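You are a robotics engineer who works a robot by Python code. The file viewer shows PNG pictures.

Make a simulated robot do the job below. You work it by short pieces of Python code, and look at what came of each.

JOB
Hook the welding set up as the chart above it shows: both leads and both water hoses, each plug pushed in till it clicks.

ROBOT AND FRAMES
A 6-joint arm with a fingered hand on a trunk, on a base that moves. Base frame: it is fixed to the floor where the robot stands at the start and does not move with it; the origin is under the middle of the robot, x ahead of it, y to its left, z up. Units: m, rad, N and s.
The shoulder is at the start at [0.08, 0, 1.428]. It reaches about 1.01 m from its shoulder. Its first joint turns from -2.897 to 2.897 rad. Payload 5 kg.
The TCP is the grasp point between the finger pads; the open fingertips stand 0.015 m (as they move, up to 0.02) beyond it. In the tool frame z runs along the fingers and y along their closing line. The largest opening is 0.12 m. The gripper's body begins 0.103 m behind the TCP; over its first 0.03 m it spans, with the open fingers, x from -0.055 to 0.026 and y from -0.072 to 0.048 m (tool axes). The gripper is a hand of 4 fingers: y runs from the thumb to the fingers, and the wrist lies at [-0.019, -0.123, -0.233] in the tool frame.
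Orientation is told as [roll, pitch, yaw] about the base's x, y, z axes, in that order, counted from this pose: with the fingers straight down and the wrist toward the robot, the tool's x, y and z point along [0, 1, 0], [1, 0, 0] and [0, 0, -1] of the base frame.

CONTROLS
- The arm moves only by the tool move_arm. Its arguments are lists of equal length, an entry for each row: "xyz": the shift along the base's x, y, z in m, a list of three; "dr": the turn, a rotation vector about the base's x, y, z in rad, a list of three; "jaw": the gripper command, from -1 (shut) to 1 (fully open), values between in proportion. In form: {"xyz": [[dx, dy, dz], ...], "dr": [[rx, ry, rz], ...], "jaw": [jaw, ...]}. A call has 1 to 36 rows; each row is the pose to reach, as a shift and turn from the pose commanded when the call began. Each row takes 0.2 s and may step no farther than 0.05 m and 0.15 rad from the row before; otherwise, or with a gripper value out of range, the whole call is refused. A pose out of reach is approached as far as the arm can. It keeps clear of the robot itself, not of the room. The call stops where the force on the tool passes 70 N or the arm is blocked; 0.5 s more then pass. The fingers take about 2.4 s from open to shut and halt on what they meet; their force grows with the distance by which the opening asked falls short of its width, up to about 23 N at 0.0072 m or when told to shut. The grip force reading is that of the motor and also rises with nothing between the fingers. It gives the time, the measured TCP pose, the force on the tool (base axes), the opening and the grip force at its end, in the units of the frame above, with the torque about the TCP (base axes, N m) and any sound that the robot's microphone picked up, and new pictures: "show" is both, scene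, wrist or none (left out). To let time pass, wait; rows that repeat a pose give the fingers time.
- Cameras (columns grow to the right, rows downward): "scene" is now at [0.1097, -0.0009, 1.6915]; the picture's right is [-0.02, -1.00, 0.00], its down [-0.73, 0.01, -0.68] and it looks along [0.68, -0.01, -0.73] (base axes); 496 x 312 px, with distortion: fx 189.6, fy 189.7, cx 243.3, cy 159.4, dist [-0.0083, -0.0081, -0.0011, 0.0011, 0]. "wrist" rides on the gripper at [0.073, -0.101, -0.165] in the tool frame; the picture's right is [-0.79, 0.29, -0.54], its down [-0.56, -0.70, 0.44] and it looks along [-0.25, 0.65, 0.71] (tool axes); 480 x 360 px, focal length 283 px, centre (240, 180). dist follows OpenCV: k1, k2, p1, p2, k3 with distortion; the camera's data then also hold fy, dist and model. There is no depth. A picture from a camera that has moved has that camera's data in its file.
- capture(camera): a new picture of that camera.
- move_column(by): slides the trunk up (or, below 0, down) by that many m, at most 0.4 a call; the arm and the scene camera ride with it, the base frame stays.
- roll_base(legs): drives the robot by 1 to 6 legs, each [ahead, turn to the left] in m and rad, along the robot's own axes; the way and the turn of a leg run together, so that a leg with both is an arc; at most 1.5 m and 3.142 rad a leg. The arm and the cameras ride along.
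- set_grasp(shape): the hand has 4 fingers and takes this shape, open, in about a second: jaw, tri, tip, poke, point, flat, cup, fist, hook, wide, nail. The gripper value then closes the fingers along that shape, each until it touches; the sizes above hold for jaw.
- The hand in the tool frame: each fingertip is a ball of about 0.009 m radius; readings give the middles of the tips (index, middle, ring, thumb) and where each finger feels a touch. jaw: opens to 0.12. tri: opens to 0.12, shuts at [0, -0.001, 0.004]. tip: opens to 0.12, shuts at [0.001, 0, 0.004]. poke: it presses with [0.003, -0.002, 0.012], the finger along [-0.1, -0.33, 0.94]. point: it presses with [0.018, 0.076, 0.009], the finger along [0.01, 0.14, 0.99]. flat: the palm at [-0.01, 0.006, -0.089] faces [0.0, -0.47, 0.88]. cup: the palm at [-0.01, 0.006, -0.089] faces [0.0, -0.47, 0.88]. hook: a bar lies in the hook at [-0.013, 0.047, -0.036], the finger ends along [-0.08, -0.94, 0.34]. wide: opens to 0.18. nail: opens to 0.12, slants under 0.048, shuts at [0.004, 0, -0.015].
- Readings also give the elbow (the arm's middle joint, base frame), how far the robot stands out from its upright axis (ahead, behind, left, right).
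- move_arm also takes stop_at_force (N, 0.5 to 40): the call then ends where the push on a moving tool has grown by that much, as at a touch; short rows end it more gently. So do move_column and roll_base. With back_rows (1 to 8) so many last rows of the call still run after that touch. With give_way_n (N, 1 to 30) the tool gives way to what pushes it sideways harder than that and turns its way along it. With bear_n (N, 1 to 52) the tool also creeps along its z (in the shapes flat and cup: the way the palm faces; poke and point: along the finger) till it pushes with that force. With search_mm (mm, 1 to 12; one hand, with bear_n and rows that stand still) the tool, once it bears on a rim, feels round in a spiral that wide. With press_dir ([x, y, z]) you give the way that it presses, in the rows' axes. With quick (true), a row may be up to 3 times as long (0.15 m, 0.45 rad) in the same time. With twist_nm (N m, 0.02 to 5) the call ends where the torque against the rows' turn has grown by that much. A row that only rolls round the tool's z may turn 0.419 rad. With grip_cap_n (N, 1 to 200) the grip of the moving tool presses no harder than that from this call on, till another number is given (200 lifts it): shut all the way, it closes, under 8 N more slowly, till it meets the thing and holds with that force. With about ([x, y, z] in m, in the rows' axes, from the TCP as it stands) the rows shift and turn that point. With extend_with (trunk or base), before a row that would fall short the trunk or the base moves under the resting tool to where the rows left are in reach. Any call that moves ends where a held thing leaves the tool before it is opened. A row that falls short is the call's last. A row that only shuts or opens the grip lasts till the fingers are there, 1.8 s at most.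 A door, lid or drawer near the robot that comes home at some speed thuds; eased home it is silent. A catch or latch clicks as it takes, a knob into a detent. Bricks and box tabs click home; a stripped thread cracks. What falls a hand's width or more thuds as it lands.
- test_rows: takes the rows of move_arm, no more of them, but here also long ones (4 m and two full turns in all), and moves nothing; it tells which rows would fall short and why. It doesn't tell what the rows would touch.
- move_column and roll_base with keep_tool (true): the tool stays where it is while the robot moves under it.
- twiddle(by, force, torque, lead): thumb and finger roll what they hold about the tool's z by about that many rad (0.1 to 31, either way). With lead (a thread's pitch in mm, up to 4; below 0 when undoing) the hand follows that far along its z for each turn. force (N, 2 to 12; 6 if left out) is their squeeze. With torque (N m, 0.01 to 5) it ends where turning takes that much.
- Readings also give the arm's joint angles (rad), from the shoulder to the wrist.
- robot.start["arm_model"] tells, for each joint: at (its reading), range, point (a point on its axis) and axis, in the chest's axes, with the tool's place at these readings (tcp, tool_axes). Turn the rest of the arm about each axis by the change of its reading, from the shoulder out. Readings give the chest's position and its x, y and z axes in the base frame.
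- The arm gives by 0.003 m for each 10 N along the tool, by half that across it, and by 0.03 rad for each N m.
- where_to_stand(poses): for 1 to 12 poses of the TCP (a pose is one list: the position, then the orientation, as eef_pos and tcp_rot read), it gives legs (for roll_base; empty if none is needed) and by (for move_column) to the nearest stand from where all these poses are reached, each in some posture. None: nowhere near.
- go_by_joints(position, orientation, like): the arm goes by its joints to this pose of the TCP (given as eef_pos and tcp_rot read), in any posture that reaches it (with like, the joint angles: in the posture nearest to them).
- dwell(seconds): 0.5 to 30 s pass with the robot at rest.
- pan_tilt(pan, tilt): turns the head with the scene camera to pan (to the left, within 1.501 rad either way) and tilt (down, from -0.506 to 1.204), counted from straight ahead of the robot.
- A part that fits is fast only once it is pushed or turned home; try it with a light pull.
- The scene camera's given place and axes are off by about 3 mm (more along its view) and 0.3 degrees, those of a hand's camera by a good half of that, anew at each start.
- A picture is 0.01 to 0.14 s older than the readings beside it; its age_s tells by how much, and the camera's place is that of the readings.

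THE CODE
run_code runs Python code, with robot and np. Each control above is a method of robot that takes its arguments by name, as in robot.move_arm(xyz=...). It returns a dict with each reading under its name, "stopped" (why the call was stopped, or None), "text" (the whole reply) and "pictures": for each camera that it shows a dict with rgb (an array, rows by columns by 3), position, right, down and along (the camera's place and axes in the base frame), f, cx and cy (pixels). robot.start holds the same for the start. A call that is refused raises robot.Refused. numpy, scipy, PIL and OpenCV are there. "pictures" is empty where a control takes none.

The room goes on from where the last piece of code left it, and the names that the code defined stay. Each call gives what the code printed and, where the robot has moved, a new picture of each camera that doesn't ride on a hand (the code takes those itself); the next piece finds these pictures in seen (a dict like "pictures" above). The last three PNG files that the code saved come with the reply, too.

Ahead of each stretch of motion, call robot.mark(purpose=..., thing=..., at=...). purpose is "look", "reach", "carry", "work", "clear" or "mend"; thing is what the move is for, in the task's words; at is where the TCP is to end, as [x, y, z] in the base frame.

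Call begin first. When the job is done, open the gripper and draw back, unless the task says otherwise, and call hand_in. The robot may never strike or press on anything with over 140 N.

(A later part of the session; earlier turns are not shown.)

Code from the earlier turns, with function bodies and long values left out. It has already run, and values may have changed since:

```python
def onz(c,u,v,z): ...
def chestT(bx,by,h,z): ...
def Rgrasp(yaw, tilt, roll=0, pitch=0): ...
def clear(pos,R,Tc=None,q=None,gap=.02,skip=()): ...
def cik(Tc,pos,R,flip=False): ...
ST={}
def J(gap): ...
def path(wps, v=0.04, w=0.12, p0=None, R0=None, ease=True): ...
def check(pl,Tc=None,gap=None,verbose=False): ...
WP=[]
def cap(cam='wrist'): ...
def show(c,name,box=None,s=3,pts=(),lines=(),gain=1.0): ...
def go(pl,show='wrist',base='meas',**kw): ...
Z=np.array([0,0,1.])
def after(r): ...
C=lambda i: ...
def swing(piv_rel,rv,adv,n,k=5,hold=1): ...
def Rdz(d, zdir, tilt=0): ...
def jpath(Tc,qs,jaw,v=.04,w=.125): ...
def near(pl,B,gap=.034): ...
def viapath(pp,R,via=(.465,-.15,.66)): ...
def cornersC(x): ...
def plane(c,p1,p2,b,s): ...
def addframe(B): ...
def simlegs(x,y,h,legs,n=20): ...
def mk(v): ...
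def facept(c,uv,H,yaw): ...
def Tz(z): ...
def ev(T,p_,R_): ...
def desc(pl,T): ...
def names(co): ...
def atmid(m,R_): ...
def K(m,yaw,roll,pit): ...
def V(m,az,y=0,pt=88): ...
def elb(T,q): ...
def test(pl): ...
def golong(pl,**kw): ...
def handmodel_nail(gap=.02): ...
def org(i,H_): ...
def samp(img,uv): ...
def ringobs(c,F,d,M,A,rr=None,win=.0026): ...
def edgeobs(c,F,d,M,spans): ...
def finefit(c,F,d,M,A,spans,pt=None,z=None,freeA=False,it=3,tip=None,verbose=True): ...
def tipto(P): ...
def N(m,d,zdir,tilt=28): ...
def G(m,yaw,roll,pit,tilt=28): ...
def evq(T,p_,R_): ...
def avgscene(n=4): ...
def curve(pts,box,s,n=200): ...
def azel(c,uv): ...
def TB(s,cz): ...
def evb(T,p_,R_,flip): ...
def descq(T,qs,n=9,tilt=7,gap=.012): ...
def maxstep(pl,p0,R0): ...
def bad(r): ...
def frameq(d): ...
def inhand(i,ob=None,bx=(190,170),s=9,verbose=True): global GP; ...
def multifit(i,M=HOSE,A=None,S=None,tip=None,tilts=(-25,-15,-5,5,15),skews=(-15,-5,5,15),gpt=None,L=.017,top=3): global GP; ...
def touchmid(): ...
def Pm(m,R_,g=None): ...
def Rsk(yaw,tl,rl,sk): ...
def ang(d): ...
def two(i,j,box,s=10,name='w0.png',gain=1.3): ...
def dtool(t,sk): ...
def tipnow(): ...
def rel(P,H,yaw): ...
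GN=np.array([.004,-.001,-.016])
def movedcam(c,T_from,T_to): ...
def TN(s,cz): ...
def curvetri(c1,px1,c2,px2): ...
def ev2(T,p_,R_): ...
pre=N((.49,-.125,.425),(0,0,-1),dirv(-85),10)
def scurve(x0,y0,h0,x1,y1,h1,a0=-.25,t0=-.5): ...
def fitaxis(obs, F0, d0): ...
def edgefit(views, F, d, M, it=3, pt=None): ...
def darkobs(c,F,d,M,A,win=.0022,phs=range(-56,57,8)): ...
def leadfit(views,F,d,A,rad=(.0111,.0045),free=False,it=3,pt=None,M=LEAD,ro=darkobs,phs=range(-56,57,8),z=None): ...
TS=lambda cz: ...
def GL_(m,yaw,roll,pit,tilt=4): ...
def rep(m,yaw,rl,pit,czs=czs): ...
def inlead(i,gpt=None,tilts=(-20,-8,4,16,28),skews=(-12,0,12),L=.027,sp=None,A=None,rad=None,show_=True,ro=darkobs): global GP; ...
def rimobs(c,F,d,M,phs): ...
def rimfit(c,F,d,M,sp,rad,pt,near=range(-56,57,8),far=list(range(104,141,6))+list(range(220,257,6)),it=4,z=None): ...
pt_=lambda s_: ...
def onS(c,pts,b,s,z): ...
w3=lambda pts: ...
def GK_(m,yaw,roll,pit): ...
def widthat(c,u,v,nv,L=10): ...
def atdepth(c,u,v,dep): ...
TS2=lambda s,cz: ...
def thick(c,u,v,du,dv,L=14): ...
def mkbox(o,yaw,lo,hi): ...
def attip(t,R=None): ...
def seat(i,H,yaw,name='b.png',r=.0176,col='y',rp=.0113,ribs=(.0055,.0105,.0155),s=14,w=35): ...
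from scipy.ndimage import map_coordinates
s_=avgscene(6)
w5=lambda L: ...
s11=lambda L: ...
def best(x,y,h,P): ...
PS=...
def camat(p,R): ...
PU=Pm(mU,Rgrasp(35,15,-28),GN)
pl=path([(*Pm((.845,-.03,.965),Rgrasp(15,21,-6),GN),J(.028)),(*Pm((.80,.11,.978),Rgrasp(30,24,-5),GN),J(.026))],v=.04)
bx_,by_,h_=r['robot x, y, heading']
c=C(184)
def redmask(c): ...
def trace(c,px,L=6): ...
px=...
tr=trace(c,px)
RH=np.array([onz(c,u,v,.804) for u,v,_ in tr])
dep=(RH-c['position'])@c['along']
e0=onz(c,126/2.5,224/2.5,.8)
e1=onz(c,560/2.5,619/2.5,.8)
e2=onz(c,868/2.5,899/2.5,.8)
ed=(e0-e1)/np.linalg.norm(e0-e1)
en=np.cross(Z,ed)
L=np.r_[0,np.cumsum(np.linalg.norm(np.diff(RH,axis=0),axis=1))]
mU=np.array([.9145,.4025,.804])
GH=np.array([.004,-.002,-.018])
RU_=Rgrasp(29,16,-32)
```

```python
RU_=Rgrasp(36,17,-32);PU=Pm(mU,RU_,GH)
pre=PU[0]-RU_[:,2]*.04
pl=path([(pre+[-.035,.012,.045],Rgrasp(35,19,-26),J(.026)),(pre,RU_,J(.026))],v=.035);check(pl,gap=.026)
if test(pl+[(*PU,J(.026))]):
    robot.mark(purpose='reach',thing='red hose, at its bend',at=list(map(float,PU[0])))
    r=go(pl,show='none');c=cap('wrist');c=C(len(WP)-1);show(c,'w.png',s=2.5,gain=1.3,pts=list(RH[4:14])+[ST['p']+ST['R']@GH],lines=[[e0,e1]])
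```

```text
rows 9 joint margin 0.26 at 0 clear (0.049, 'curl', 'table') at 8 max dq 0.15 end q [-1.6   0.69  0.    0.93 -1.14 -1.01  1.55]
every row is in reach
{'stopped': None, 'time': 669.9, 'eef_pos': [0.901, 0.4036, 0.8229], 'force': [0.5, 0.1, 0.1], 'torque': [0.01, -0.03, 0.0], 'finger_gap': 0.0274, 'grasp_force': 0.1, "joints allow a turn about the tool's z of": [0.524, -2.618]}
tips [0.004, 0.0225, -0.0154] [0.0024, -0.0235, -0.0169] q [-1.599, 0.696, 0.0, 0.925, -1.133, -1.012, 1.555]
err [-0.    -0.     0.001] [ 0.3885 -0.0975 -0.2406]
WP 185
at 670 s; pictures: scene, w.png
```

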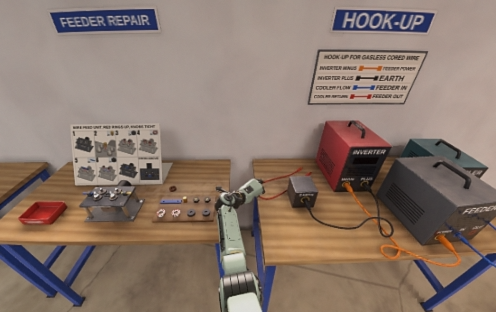

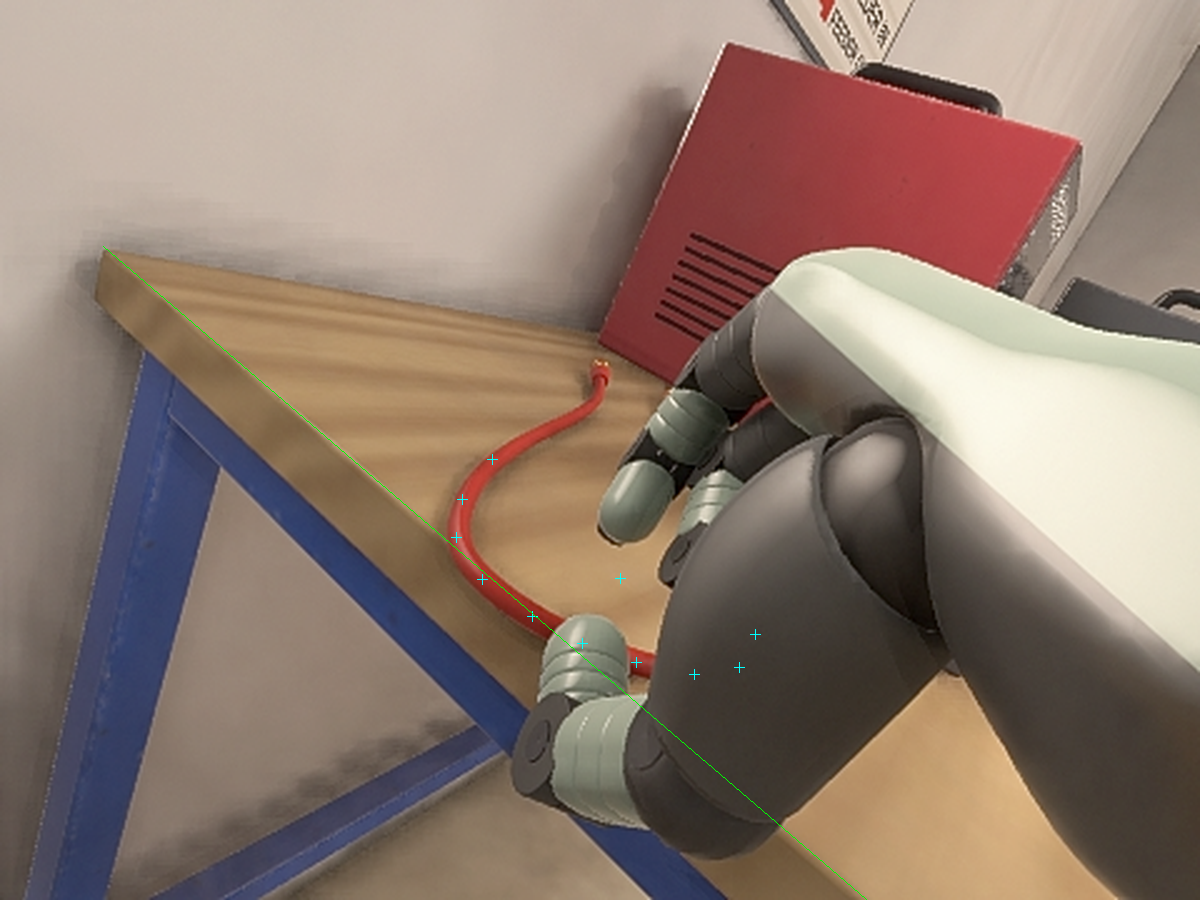

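```python
pl=path([(*PU,J(.026))],v=.014,ease=False)
r=go(pl,show='none',base='cmd',stop_at_force=5);print(r.get('touch'),ST['p']+ST['R']@GH,mU)
c=cap('wrist');c=C(len(WP)-1);show(c,'w.png',box=(150,140,330,300),s=6,gain=1.3,pts=[ST['p']+ST['R']@GH],lines=[[e0,e1]])
```

```text
{'stopped': None, 'time': 672.0, 'eef_pos': [0.9223, 0.3939, 0.7899], 'force': [-0.2, -0.6, 0.9], 'torque': [-0.03, 0.01, 0.0], 'finger_gap': 0.0274, 'grasp_force': 0.0, "joints allow a turn about the tool's z of": [0.175, -0.698]}
tips [0.004, 0.0225, -0.0154] [0.0024, -0.0235, -0.0169] q [-1.576, 0.801, 0.0, 0.628, -1.251, -0.92, 1.761]
err [-0.0001 -0.0002  0.0004] [ 0.3885 -0.0975 -0.2406]
None [0.9144 0.4022 0.8045] [0.9145 0.4025 0.804 ]
WP 186
at 672 s; pictures: scene, w.png
```

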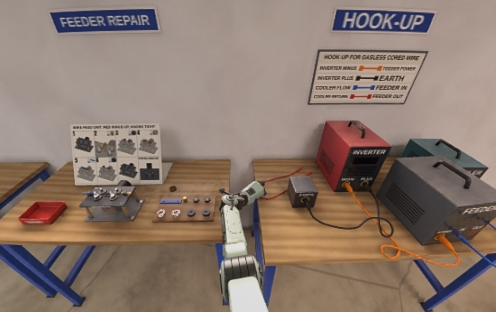

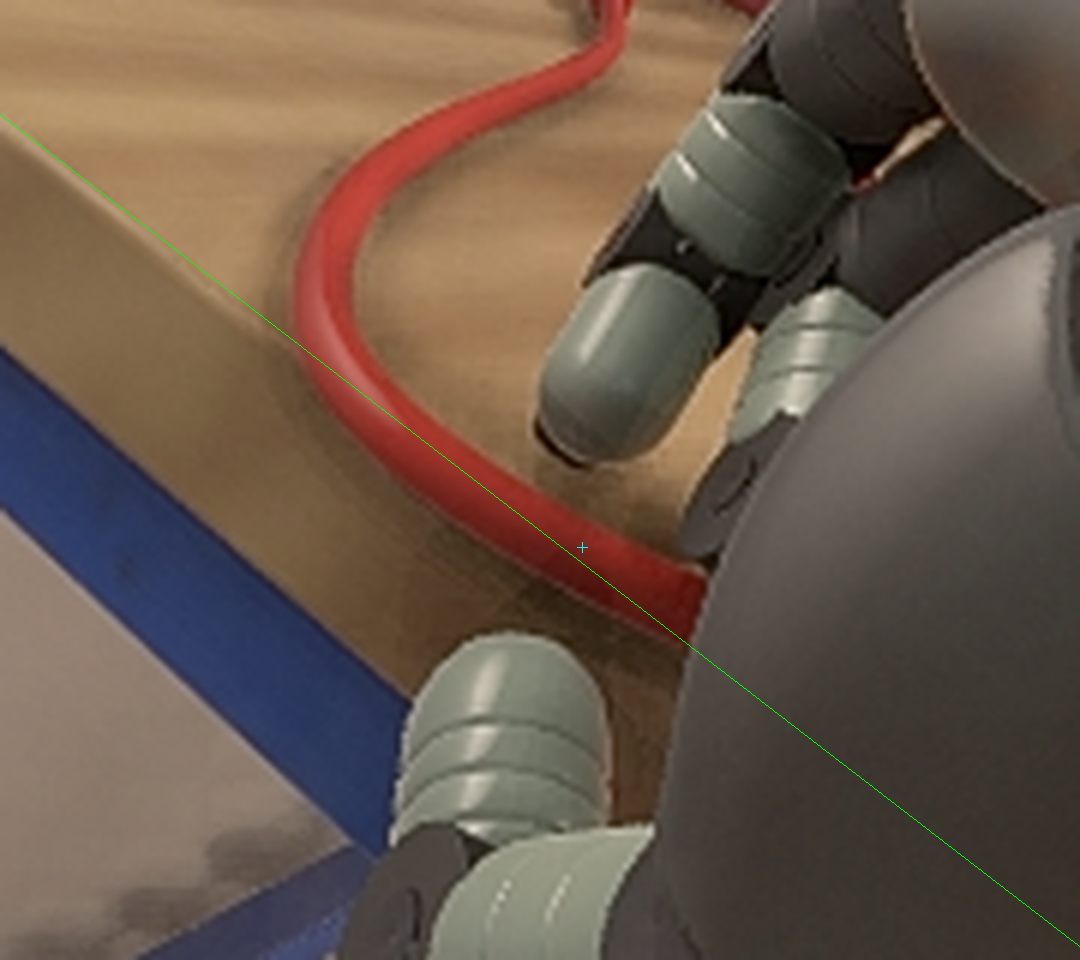

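```python
dl=np.array([-.0003,.002,-.0015])
r=robot.move_arm(xyz=[list(dl)]*2,dr=[[0,0,0]]*2,jaw=[J(.018),-1]);after(r);ST['jaw']=-1
r=robot.move_arm(xyz=[[0,0,0]],dr=[[0,0,0]],jaw=[-1]) if r['grasp_force']<20 else r;after(r)
c=cap('wrist');c=C(len(WP)-1);show(c,'w.png',box=(150,140,330,300),s=6,gain=1.3,pts=[ST['p']+ST['R']@GH])
```

```text
{'stopped': None, 'time': 675.1, 'eef_pos': [0.9223, 0.3945, 0.7883], 'force': [0.2, -1.3, 2.0], 'torque': [0.02, -0.02, -0.03], 'finger_gap': 0.0109, 'grasp_force': 4.6, 'touch': [[-0.0008, 0.0088, -0.0083], None, None, None], "joints allow a turn about the tool's z of": [0.175, -0.698]}
tips [0.0053, 0.0162, -0.0164] [0.0029, -0.0102, -0.0163] q [-1.58, 0.81, 0.0, 0.607, -1.269, -0.922, 1.777]

{'stopped': None, 'time': 675.5, 'eef_pos': [0.9228, 0.3951, 0.7895], 'force': [0.2, -1.5, 3.5], 'mean force': [0.01, -0.84, 3.4], 'torque': [-0.01, 0.02, 0.0], 'finger_gap': 0.0102, 'grasp_force': 4.6, 'touch': [[-0.0008, 0.0094, -0.0078], None, None, None], "joints allow a turn about the tool's z of": [0.175, -0.698]}
tips [0.0047, 0.0159, -0.0147] [0.0029, -0.0102, -0.0163] q [-1.58, 0.81, 0.0, 0.606, -1.269, -0.922, 1.778]
WP 187
at 676 s; pictures: scene, w.png
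```

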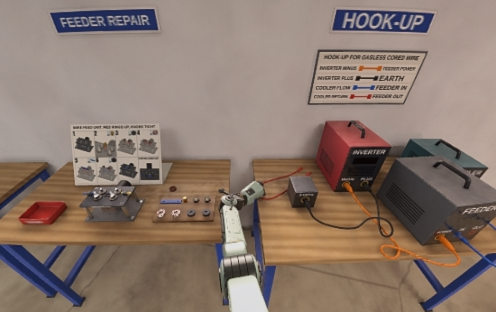

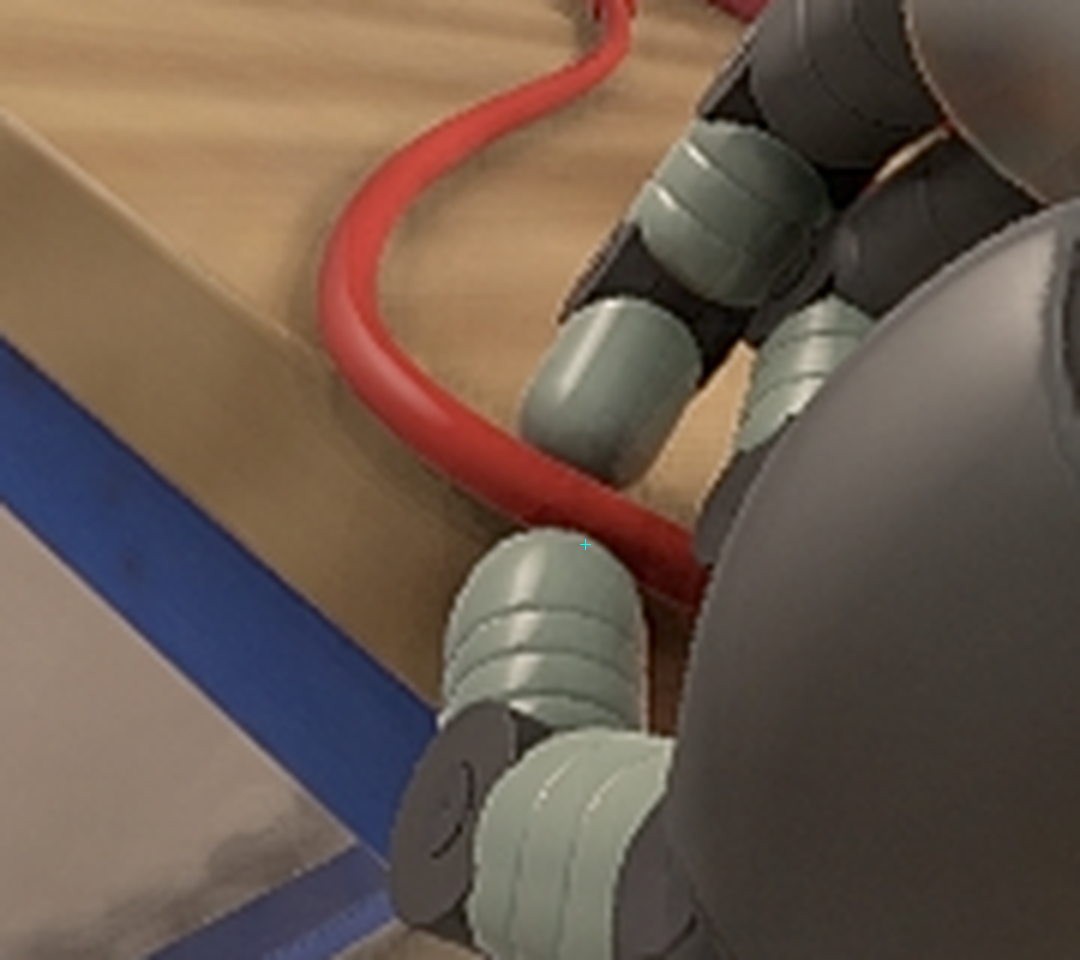

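```python
dl=np.array([-.0015,.004,.002])
r=robot.move_arm(xyz=[list(dl*.5)]+[list(dl)]*4,dr=[[0,0,0]]*5,jaw=[-1]*5);after(r)
c=cap('wrist');c=C(len(WP)-1);show(c,'w.png',box=(150,140,330,300),s=6,gain=1.3,pts=[ST['p']+ST['R']@GH])
```

```text
{'stopped': None, 'time': 677.6, 'eef_pos': [0.9209, 0.4005, 0.7892], 'force': [0.3, -0.2, 0.7], 'mean force': [0.04, -0.12, 0.28], 'torque': [0.03, -0.03, -0.04], 'finger_gap': 0.0076, 'grasp_force': 9.9, "joints allow a turn about the tool's z of": [0.175, -0.698]}
tips [0.005, 0.0147, -0.0156] [0.0021, -0.0083, -0.0183] q [-1.588, 0.805, 0.0, 0.62, -1.264, -0.932, 1.772]
WP 188
at 678 s; pictures: scene, w.png
```

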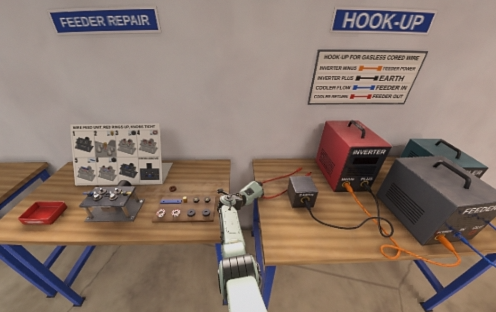

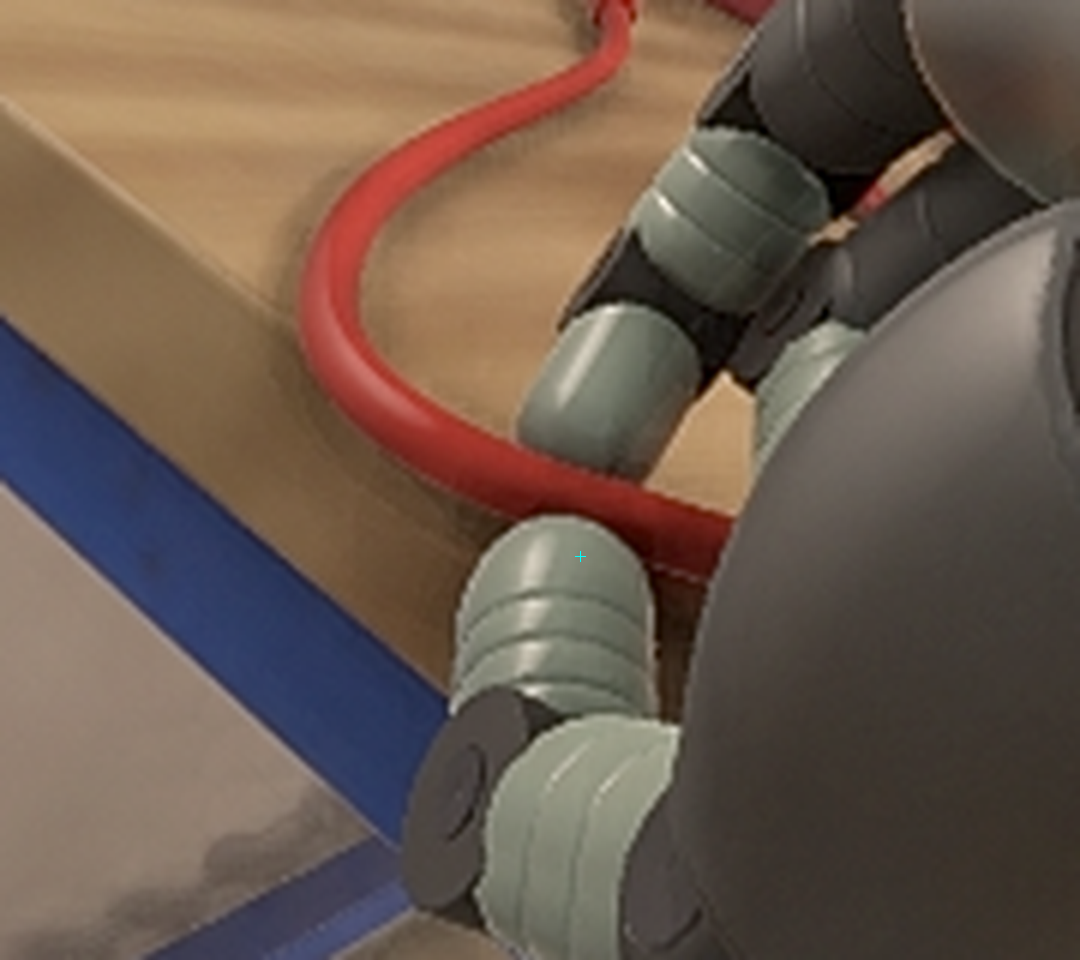

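```python
robot.mark(purpose='carry',thing='red hose, to the table before the cooler',at=[.52,-.75,.85])
p0=ST['p'].copy();R0=ST['R'].copy()
pl=path([(p0+[0,.002,.035],R0,-1)],v=.01);r=go(pl,show='none')
c=cap('wrist');c=C(len(WP)-1);show(c,'w.png',box=(150,140,330,300),s=6,gain=1.3,pts=[ST['p']+ST['R']@GH])
hd=np.array([np.cos(h_),np.sin(h_)]);TF=lambda s,cz:chestT(bx_+hd[0]*s,by_+hd[1]*s,h_,cz)
PS['high-30']=Pm((.88,-.73,1.24),Rgrasp(95,0,-30),GN)
print(list(PS))
for s in (.75,.8,.85,.9):
    for cz in (1.38,1.42,1.46,1.5):
        print(s,cz,(np.array([bx_,by_])+hd*s).round(2),[float(round(ev2(TF(s,cz),*P),2)) for P in PS.values()])
```

```text
{'stopped': None, 'time': 679.1, 'eef_pos': [0.9214, 0.4027, 0.8249], 'force': [0.0, -1.2, -0.8], 'torque': [0.02, 0.01, 0.0], 'finger_gap': 0.0073, 'grasp_force': 10.4, "joints allow a turn about the tool's z of": [0.349, -2.443]}
tips [0.005, 0.0147, -0.0156] [0.0021, -0.0083, -0.0183] q [-1.592, 0.771, 0.0, 0.791, -1.173, -0.983, 1.614]
err [0.0005 0.0002 0.0007] [-0.0667  0.191  -0.0647]
WP 189
['high', 'high-30', 'low', 'low30', 'pick', 'ret', 'out', 'out2']
0.75 1.38 [ 0.24 -0.28] [0.17, 0.53, 0.27, 0.1, 0.76, 0.45, -0.08, -0.13]
0.75 1.42 [ 0.24 -0.28] [0.22, 0.58, 0.36, 0.21, 0.6, 0.24, 0.02, -0.03]
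0.75 1.46 [ 0.24 -0.28] [0.27, 0.64, 0.46, 0.32, 0.39, -9.0, 0.13, 0.08]
0.75 1.5 [ 0.24 -0.28] [0.34, 0.69, 0.55, 0.44, -9.0, -9.0, 0.24, 0.18]
0.8 1.38 [ 0.25 -0.33] [0.08, 0.48, 0.25, 0.07, 0.75, 0.61, -0.06, -0.11]
0.8 1.42 [ 0.25 -0.33] [0.14, 0.54, 0.34, 0.18, 0.78, 0.55, 0.04, -0.01]
0.8 1.46 [ 0.25 -0.33] [0.2, 0.6, 0.44, 0.29, 0.61, 0.36, 0.14, 0.1]
0.8 1.5 [ 0.25 -0.33] [0.26, 0.67, 0.53, 0.4, 0.38, -9.0, 0.25, 0.2]
0.85 1.38 [ 0.26 -0.38] [0.01, 0.44, 0.25, 0.04, 0.68, 0.53, -0.03, -0.07]
0.85 1.42 [ 0.26 -0.38] [0.07, 0.5, 0.34, 0.16, 0.78, 0.64, 0.07, 0.03]
0.85 1.46 [ 0.26 -0.38] [0.13, 0.57, 0.44, 0.27, 0.77, 0.6, 0.18, 0.14]
0.85 1.5 [ 0.26 -0.38] [0.2, 0.64, 0.53, 0.39, 0.58, 0.4, 0.28, 0.24]
0.9 1.38 [ 0.28 -0.43] [-0.06, 0.39, 0.22, 0.04, 0.61, 0.46, 0.02, -0.01]
0.9 1.42 [ 0.28 -0.43] [0.01, 0.47, 0.12, 0.16, 0.71, 0.57, 0.13, 0.09]
0.9 1.46 [ 0.28 -0.43] [0.08, 0.55, 0.07, 0.27, 0.81, 0.69, 0.23, 0.2]
0.9 1.5 [ 0.28 -0.43] [0.15, 0.59, 0.06, 0.39, 0.71, 0.59, 0.33, 0.24]
at 679 s; pictures: scene, w.png
```

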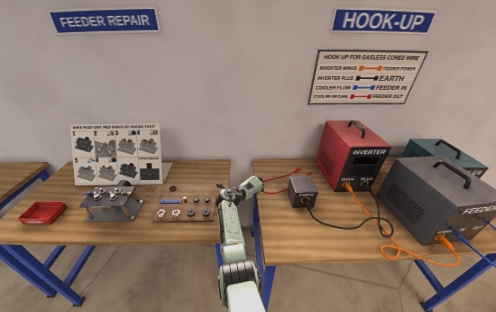

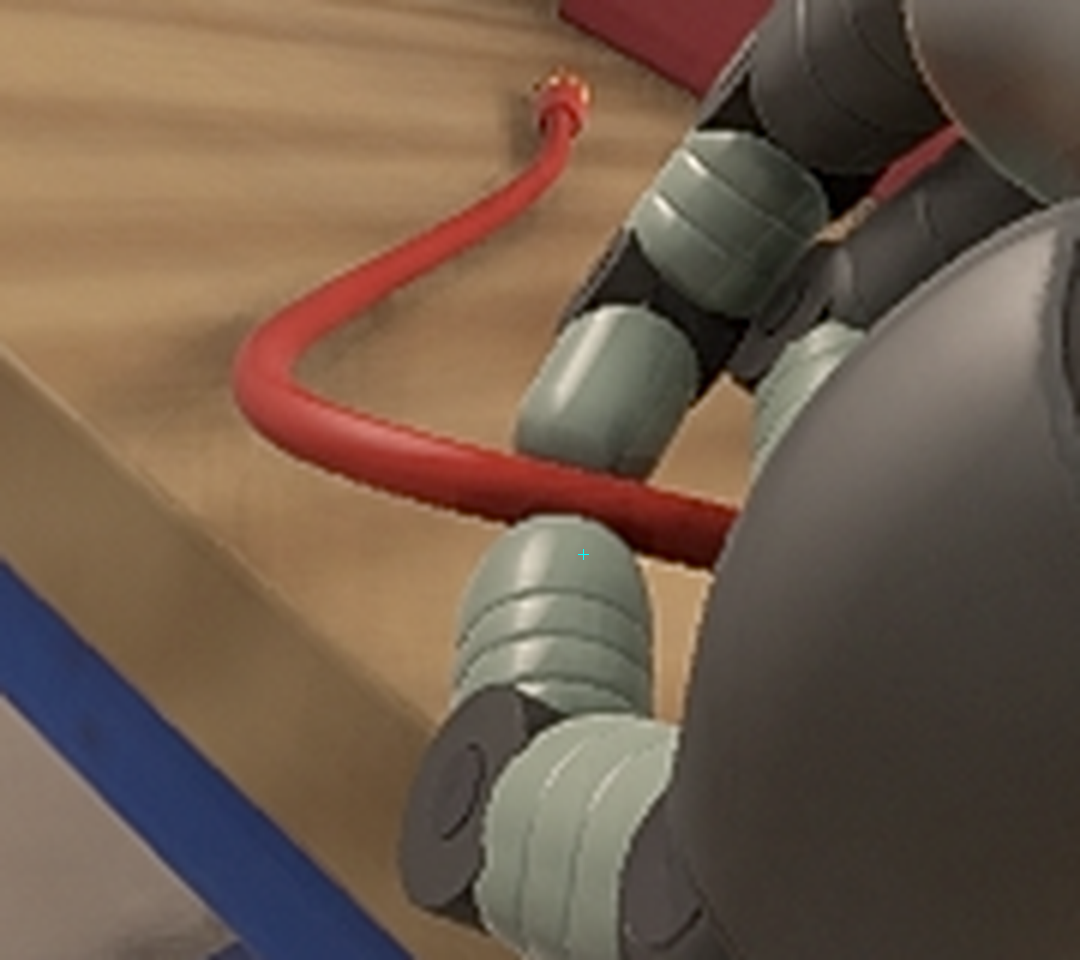

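```python
GH=np.array([.004,.003,-.021]);m0=ST['p']+ST['R']@GH;print(m0)
cz=1.49;dz=cz-ST['Tc'][2,3];m1=m0+[0,0,dz]
wps=[(*Pm(m1+[0,-.015,.11],Rgrasp(40,14,-26),GH),-1),(*Pm((.89,.37,1.29),Rgrasp(48,10,-22),GH),-1),(*Pm((.72,.27,1.33),Rgrasp(68,5,-24),GH),-1),(*Pm((.46,.03,1.32),Rgrasp(95,0,-24),GH),-1)]
pl=path(wps,v=.022,w=.06,p0=ST['p']+[0,0,dz]);check(pl,Tc=TS(cz))
print([float(round(ev2(TS(cz),a,b),2)) for a,b,_ in pl])
```

```text
[0.9144 0.4085 0.8445]
rows 37 joint margin 0.09 at 36 clear (0.236, 'curl', 'earth') at 0 max dq 0.10 end q [-0.19  0.56  0.    2.18  1.07 -1.91 -0.41]
[0.44, 0.46, 0.49, 0.52, 0.55, 0.58, 0.62, 0.67, 0.7, 0.65, 0.62, 0.6, 0.58, 0.54, 0.51, 0.47, 0.43, 0.4, 0.37, 0.34, 0.31, 0.29, 0.27, 0.24, 0.22, 0.2, 0.19, 0.17, 0.16, 0.15, 0.14, 0.13, 0.13, 0.12, 0.11, 0.1, 0.09]
at 679 s; pictures: none, as the robot has not moved
```

```python
r=robot.move_column(by=.24);after(r)
s2=avgscene(3);show(s2,'b.png',box=(200,130,360,290),s=6,gain=1.2)
c=cap('wrist');show(C(len(WP)-1),'w.png',s=2,gain=1.3)
```

```text
{'stopped': None, 'time': 682.6, 'eef_pos': [0.9208, 0.4026, 1.065], 'force': [0.0, -1.0, 0.4], 'torque': [-0.02, -0.01, 0.0], 'finger_gap': 0.0073, 'grasp_force': 9.7}
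tips [0.0048, 0.0136, -0.0162] [0.0021, -0.0083, -0.0183] q [-1.592, 0.77, 0.0, 0.798, -1.169, -0.984, 1.607]
WP 190
at 683 s; pictures: scene, b.png, w.png
```

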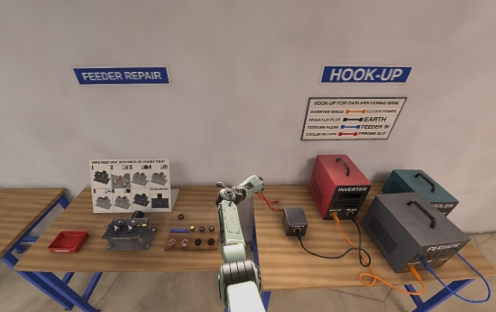

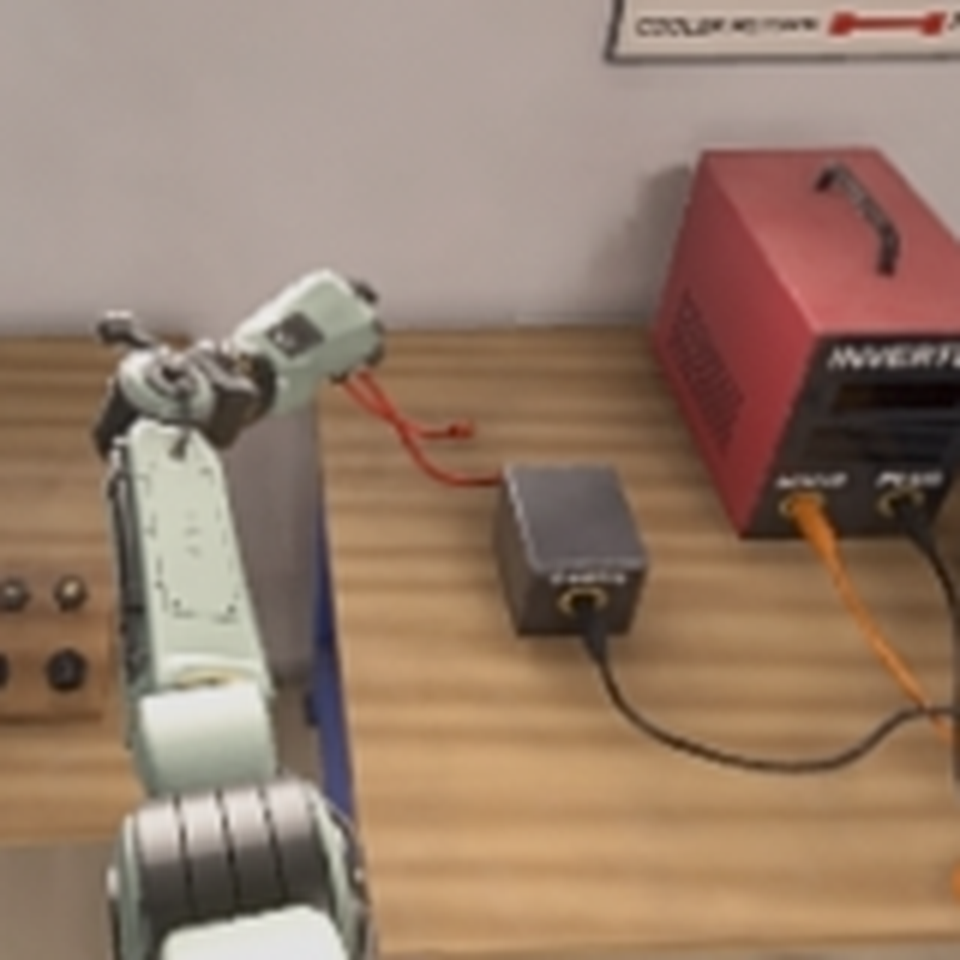

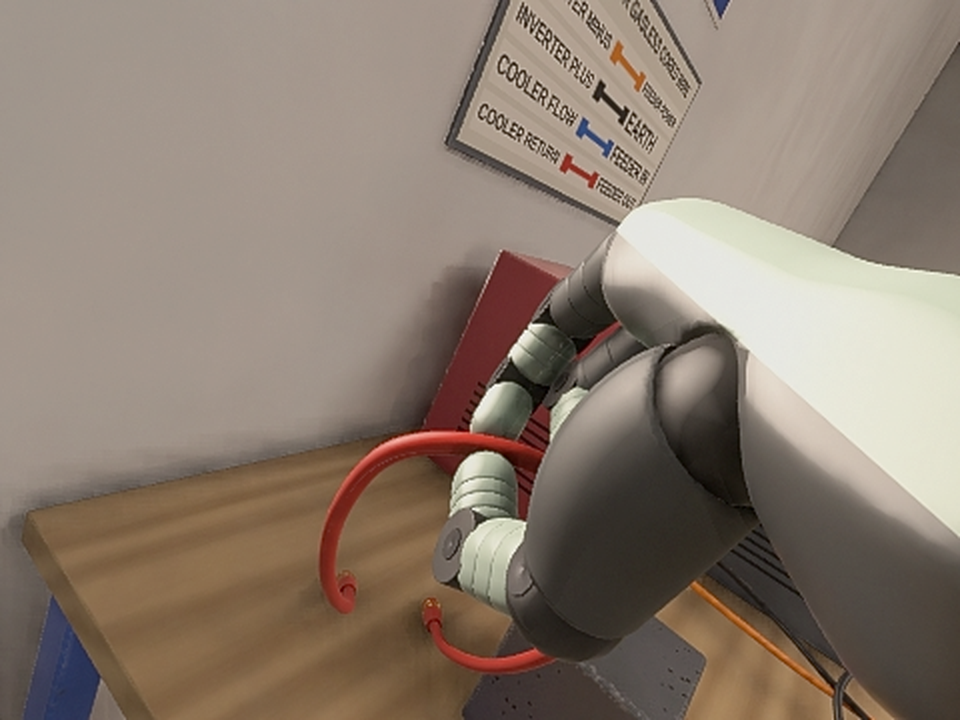

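```python
m1=ST['p']+ST['R']@GH
wps=[(*Pm((.925,.375,1.17),Rgrasp(40,14,-26),GH),-1),(*Pm((.925,.345,1.26),Rgrasp(45,12,-22),GH),-1),(*Pm((.87,.325,1.335),Rgrasp(50,10,-22),GH),-1),(*Pm((.70,.24,1.345),Rgrasp(56,6,-25),GH),-1),(*Pm((.46,.03,1.325),Rgrasp(62,2,-28),GH),-1)]
pl=path(wps,v=.024,w=.06);check(pl);print([float(round(ev2(ST['Tc'],a,b),2)) for a,b,_ in pl])
if test(pl):
    r=golong(pl,show='none');c=cap('wrist');show(C(len(WP)-1),'w.png',s=2,gain=1.3)
```

```text
rows 35 joint margin 0.04 at 30 clear (0.235, 'curl', 'earth') at 0 max dq 0.12 end q [-0.33  0.41  0.    2.49  0.51 -1.8  -0.09]
[0.46, 0.51, 0.58, 0.64, 0.71, 0.77, 0.83, 0.79, 0.75, 0.7, 0.64, 0.58, 0.54, 0.51, 0.47, 0.44, 0.4, 0.37, 0.34, 0.31, 0.28, 0.26, 0.24, 0.22, 0.17, 0.14, 0.1, 0.08, 0.06, 0.05, 0.04, 0.04, 0.05, 0.07, 0.08]
every row is in reach
{'stopped': None, 'time': 690.0, 'eef_pos': [0.4651, 0.0242, 1.3049], 'force': [0.1, 0.0, -1.4], 'torque': [0.05, -0.01, 0.01], 'finger_gap': 0.0053, 'grasp_force': 22.9, "joints allow a turn about the tool's z of": [0.873, -0.873]}
tips [0.0072, 0.0135, -0.0155] [0.0033, -0.0074, -0.017] q [-0.335, 0.419, 0.0, 2.485, 0.508, -1.806, -0.089]
err [ 0.0002  0.0005 -0.    ] [0.3364 0.1904 0.0346]
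WP 191
at 690 s; pictures: scene, w.png
```

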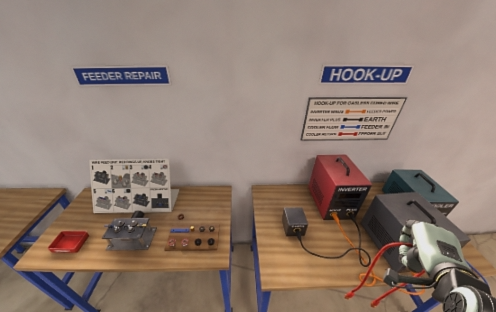

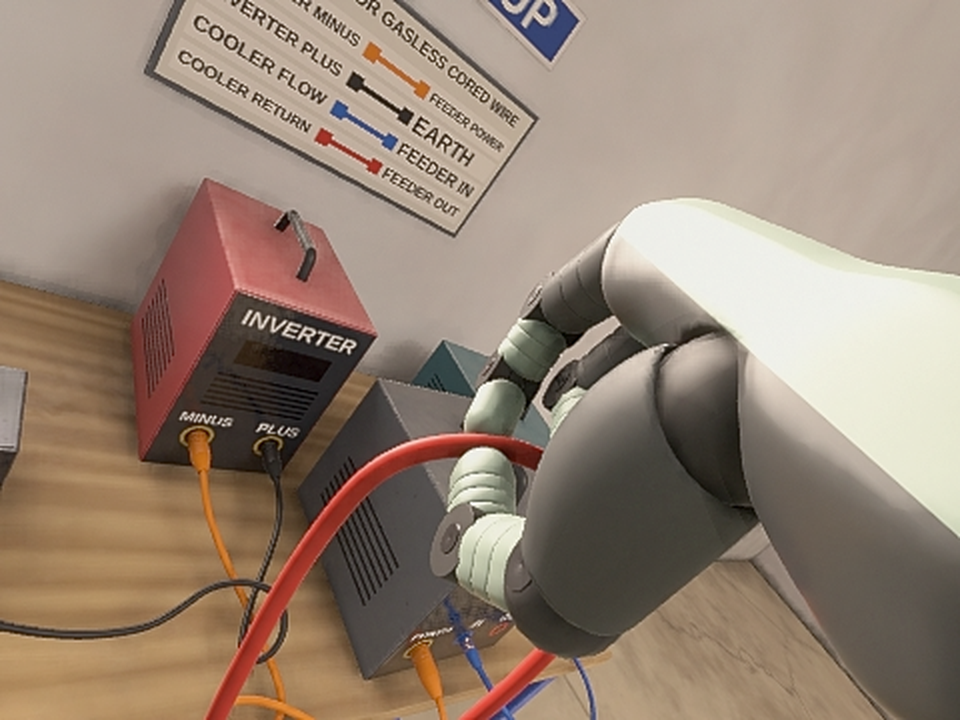

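```python
r=robot.pan_tilt(pan=.75,tilt=.8);after(r)
s2=avgscene(3);m1=ST['p']+ST['R']@GH;show(s2,'b.png',s=2.5,gain=1.2,pts=[m1]+[[m1[0],m1[1],z] for z in (1.0,.95,.9,.85)])
```

```text
{'stopped': None, 'time': 695.3, 'eef_pos': [0.4655, 0.0246, 1.3049], 'force': [-0.5, -0.3, -0.9], 'torque': [0.06, 0.02, -0.02], 'finger_gap': 0.0053, 'grasp_force': 22.4}
tips [0.0072, 0.0135, -0.0155] [0.0033, -0.0074, -0.017] q [-0.339, 0.419, 0.0, 2.487, 0.504, -1.808, -0.091]
at 696 s; pictures: scene, b.png
```

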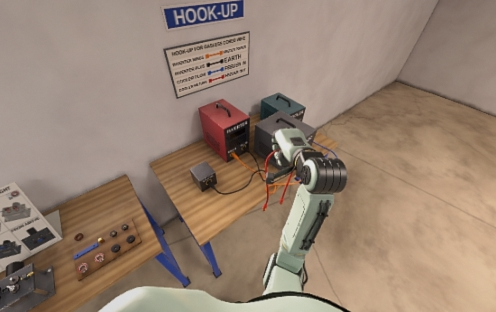

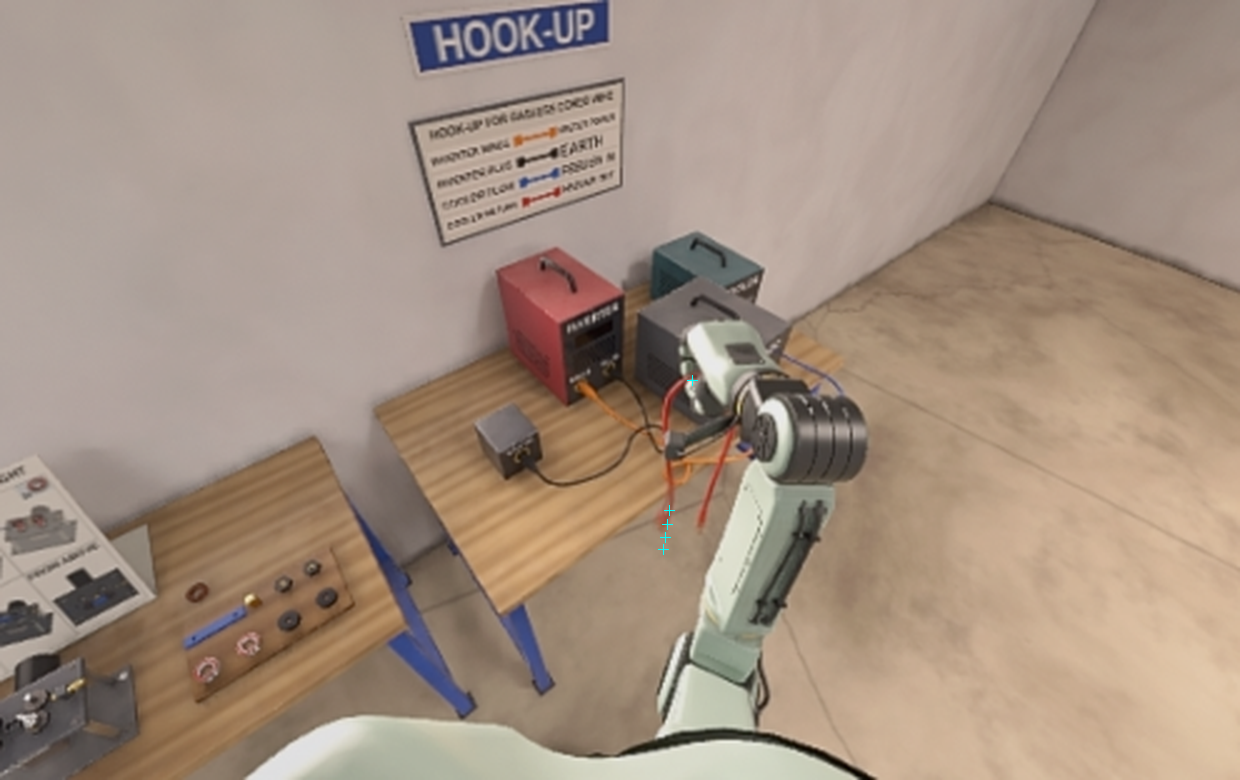

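```python
r=robot.roll_base(legs=[[.84,0]]);after(r);print(r['robot x, y, heading'])
bx_,by_,h_=r['robot x, y, heading']
s2=avgscene(3);m1=ST['p']+ST['R']@GH;show(s2,'b.png',s=2.5,gain=1.2,pts=[m1]+[[m1[0],m1[1],z] for z in (1.0,.9,.8)])
c=cap('wrist');show(C(len(WP)-1),'w.png',s=2,gain=1.3)
```

```text
{'stopped': None, 'time': 704.8, 'eef_pos': [0.658, -0.8006, 1.3048], 'force': [0.3, 0.2, -0.9], 'torque': [0.03, -0.01, -0.02], 'finger_gap': 0.0053, 'grasp_force': 22.9}
tips [0.0072, 0.0135, -0.0155] [0.0033, -0.0074, -0.017] q [-0.335, 0.421, 0.0, 2.487, 0.506, -1.81, -0.089]
[0.2663, -0.3778, -1.339]
WP 192
at 707 s; pictures: scene, b.png, w.png
```

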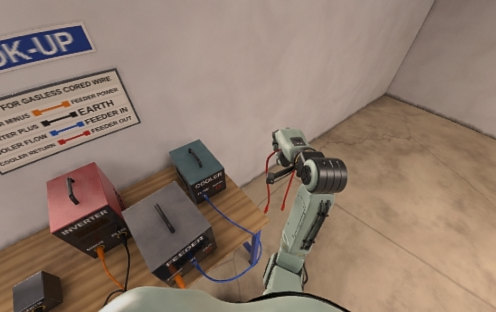

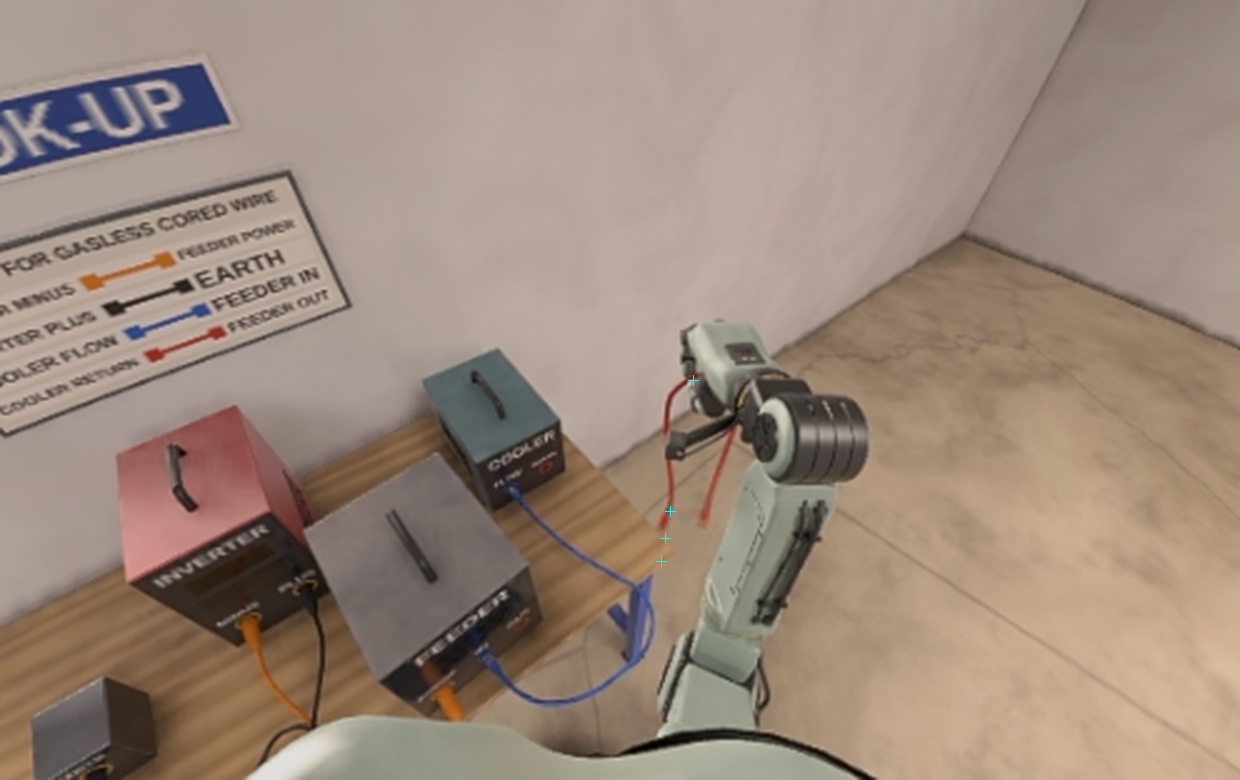

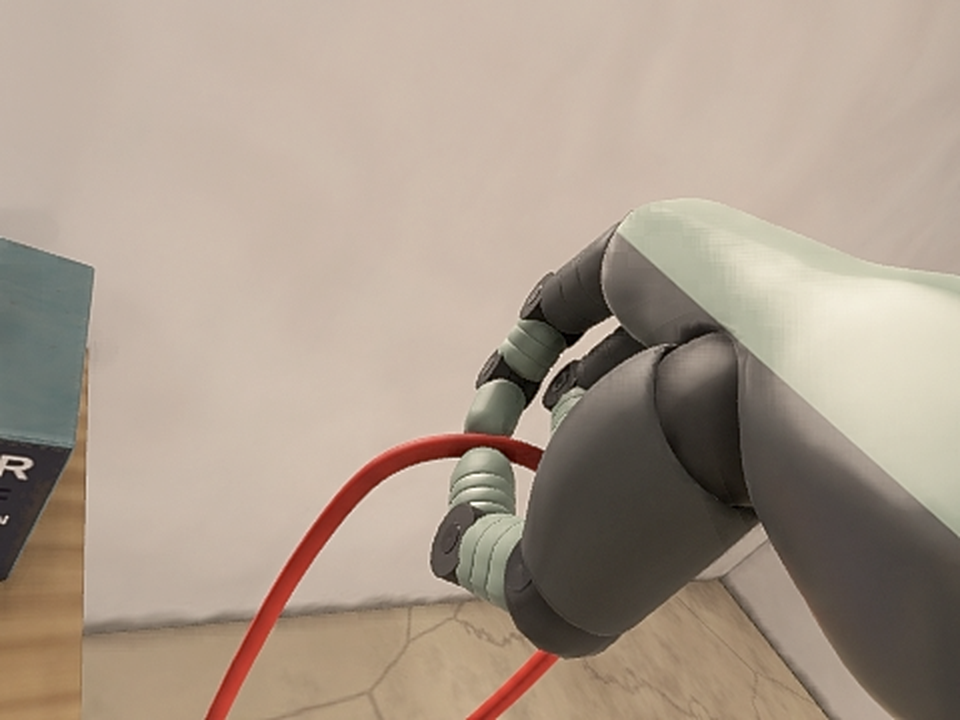

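```python
s3=avgscene(6)
show(s3,'a.png',box=(180,170,300,300),s=8,gain=1.2)
show(s_,'b.png',box=(370,180,490,312),s=8,gain=1.2)
```

```text
at 711 s; pictures: a.png, b.png
```

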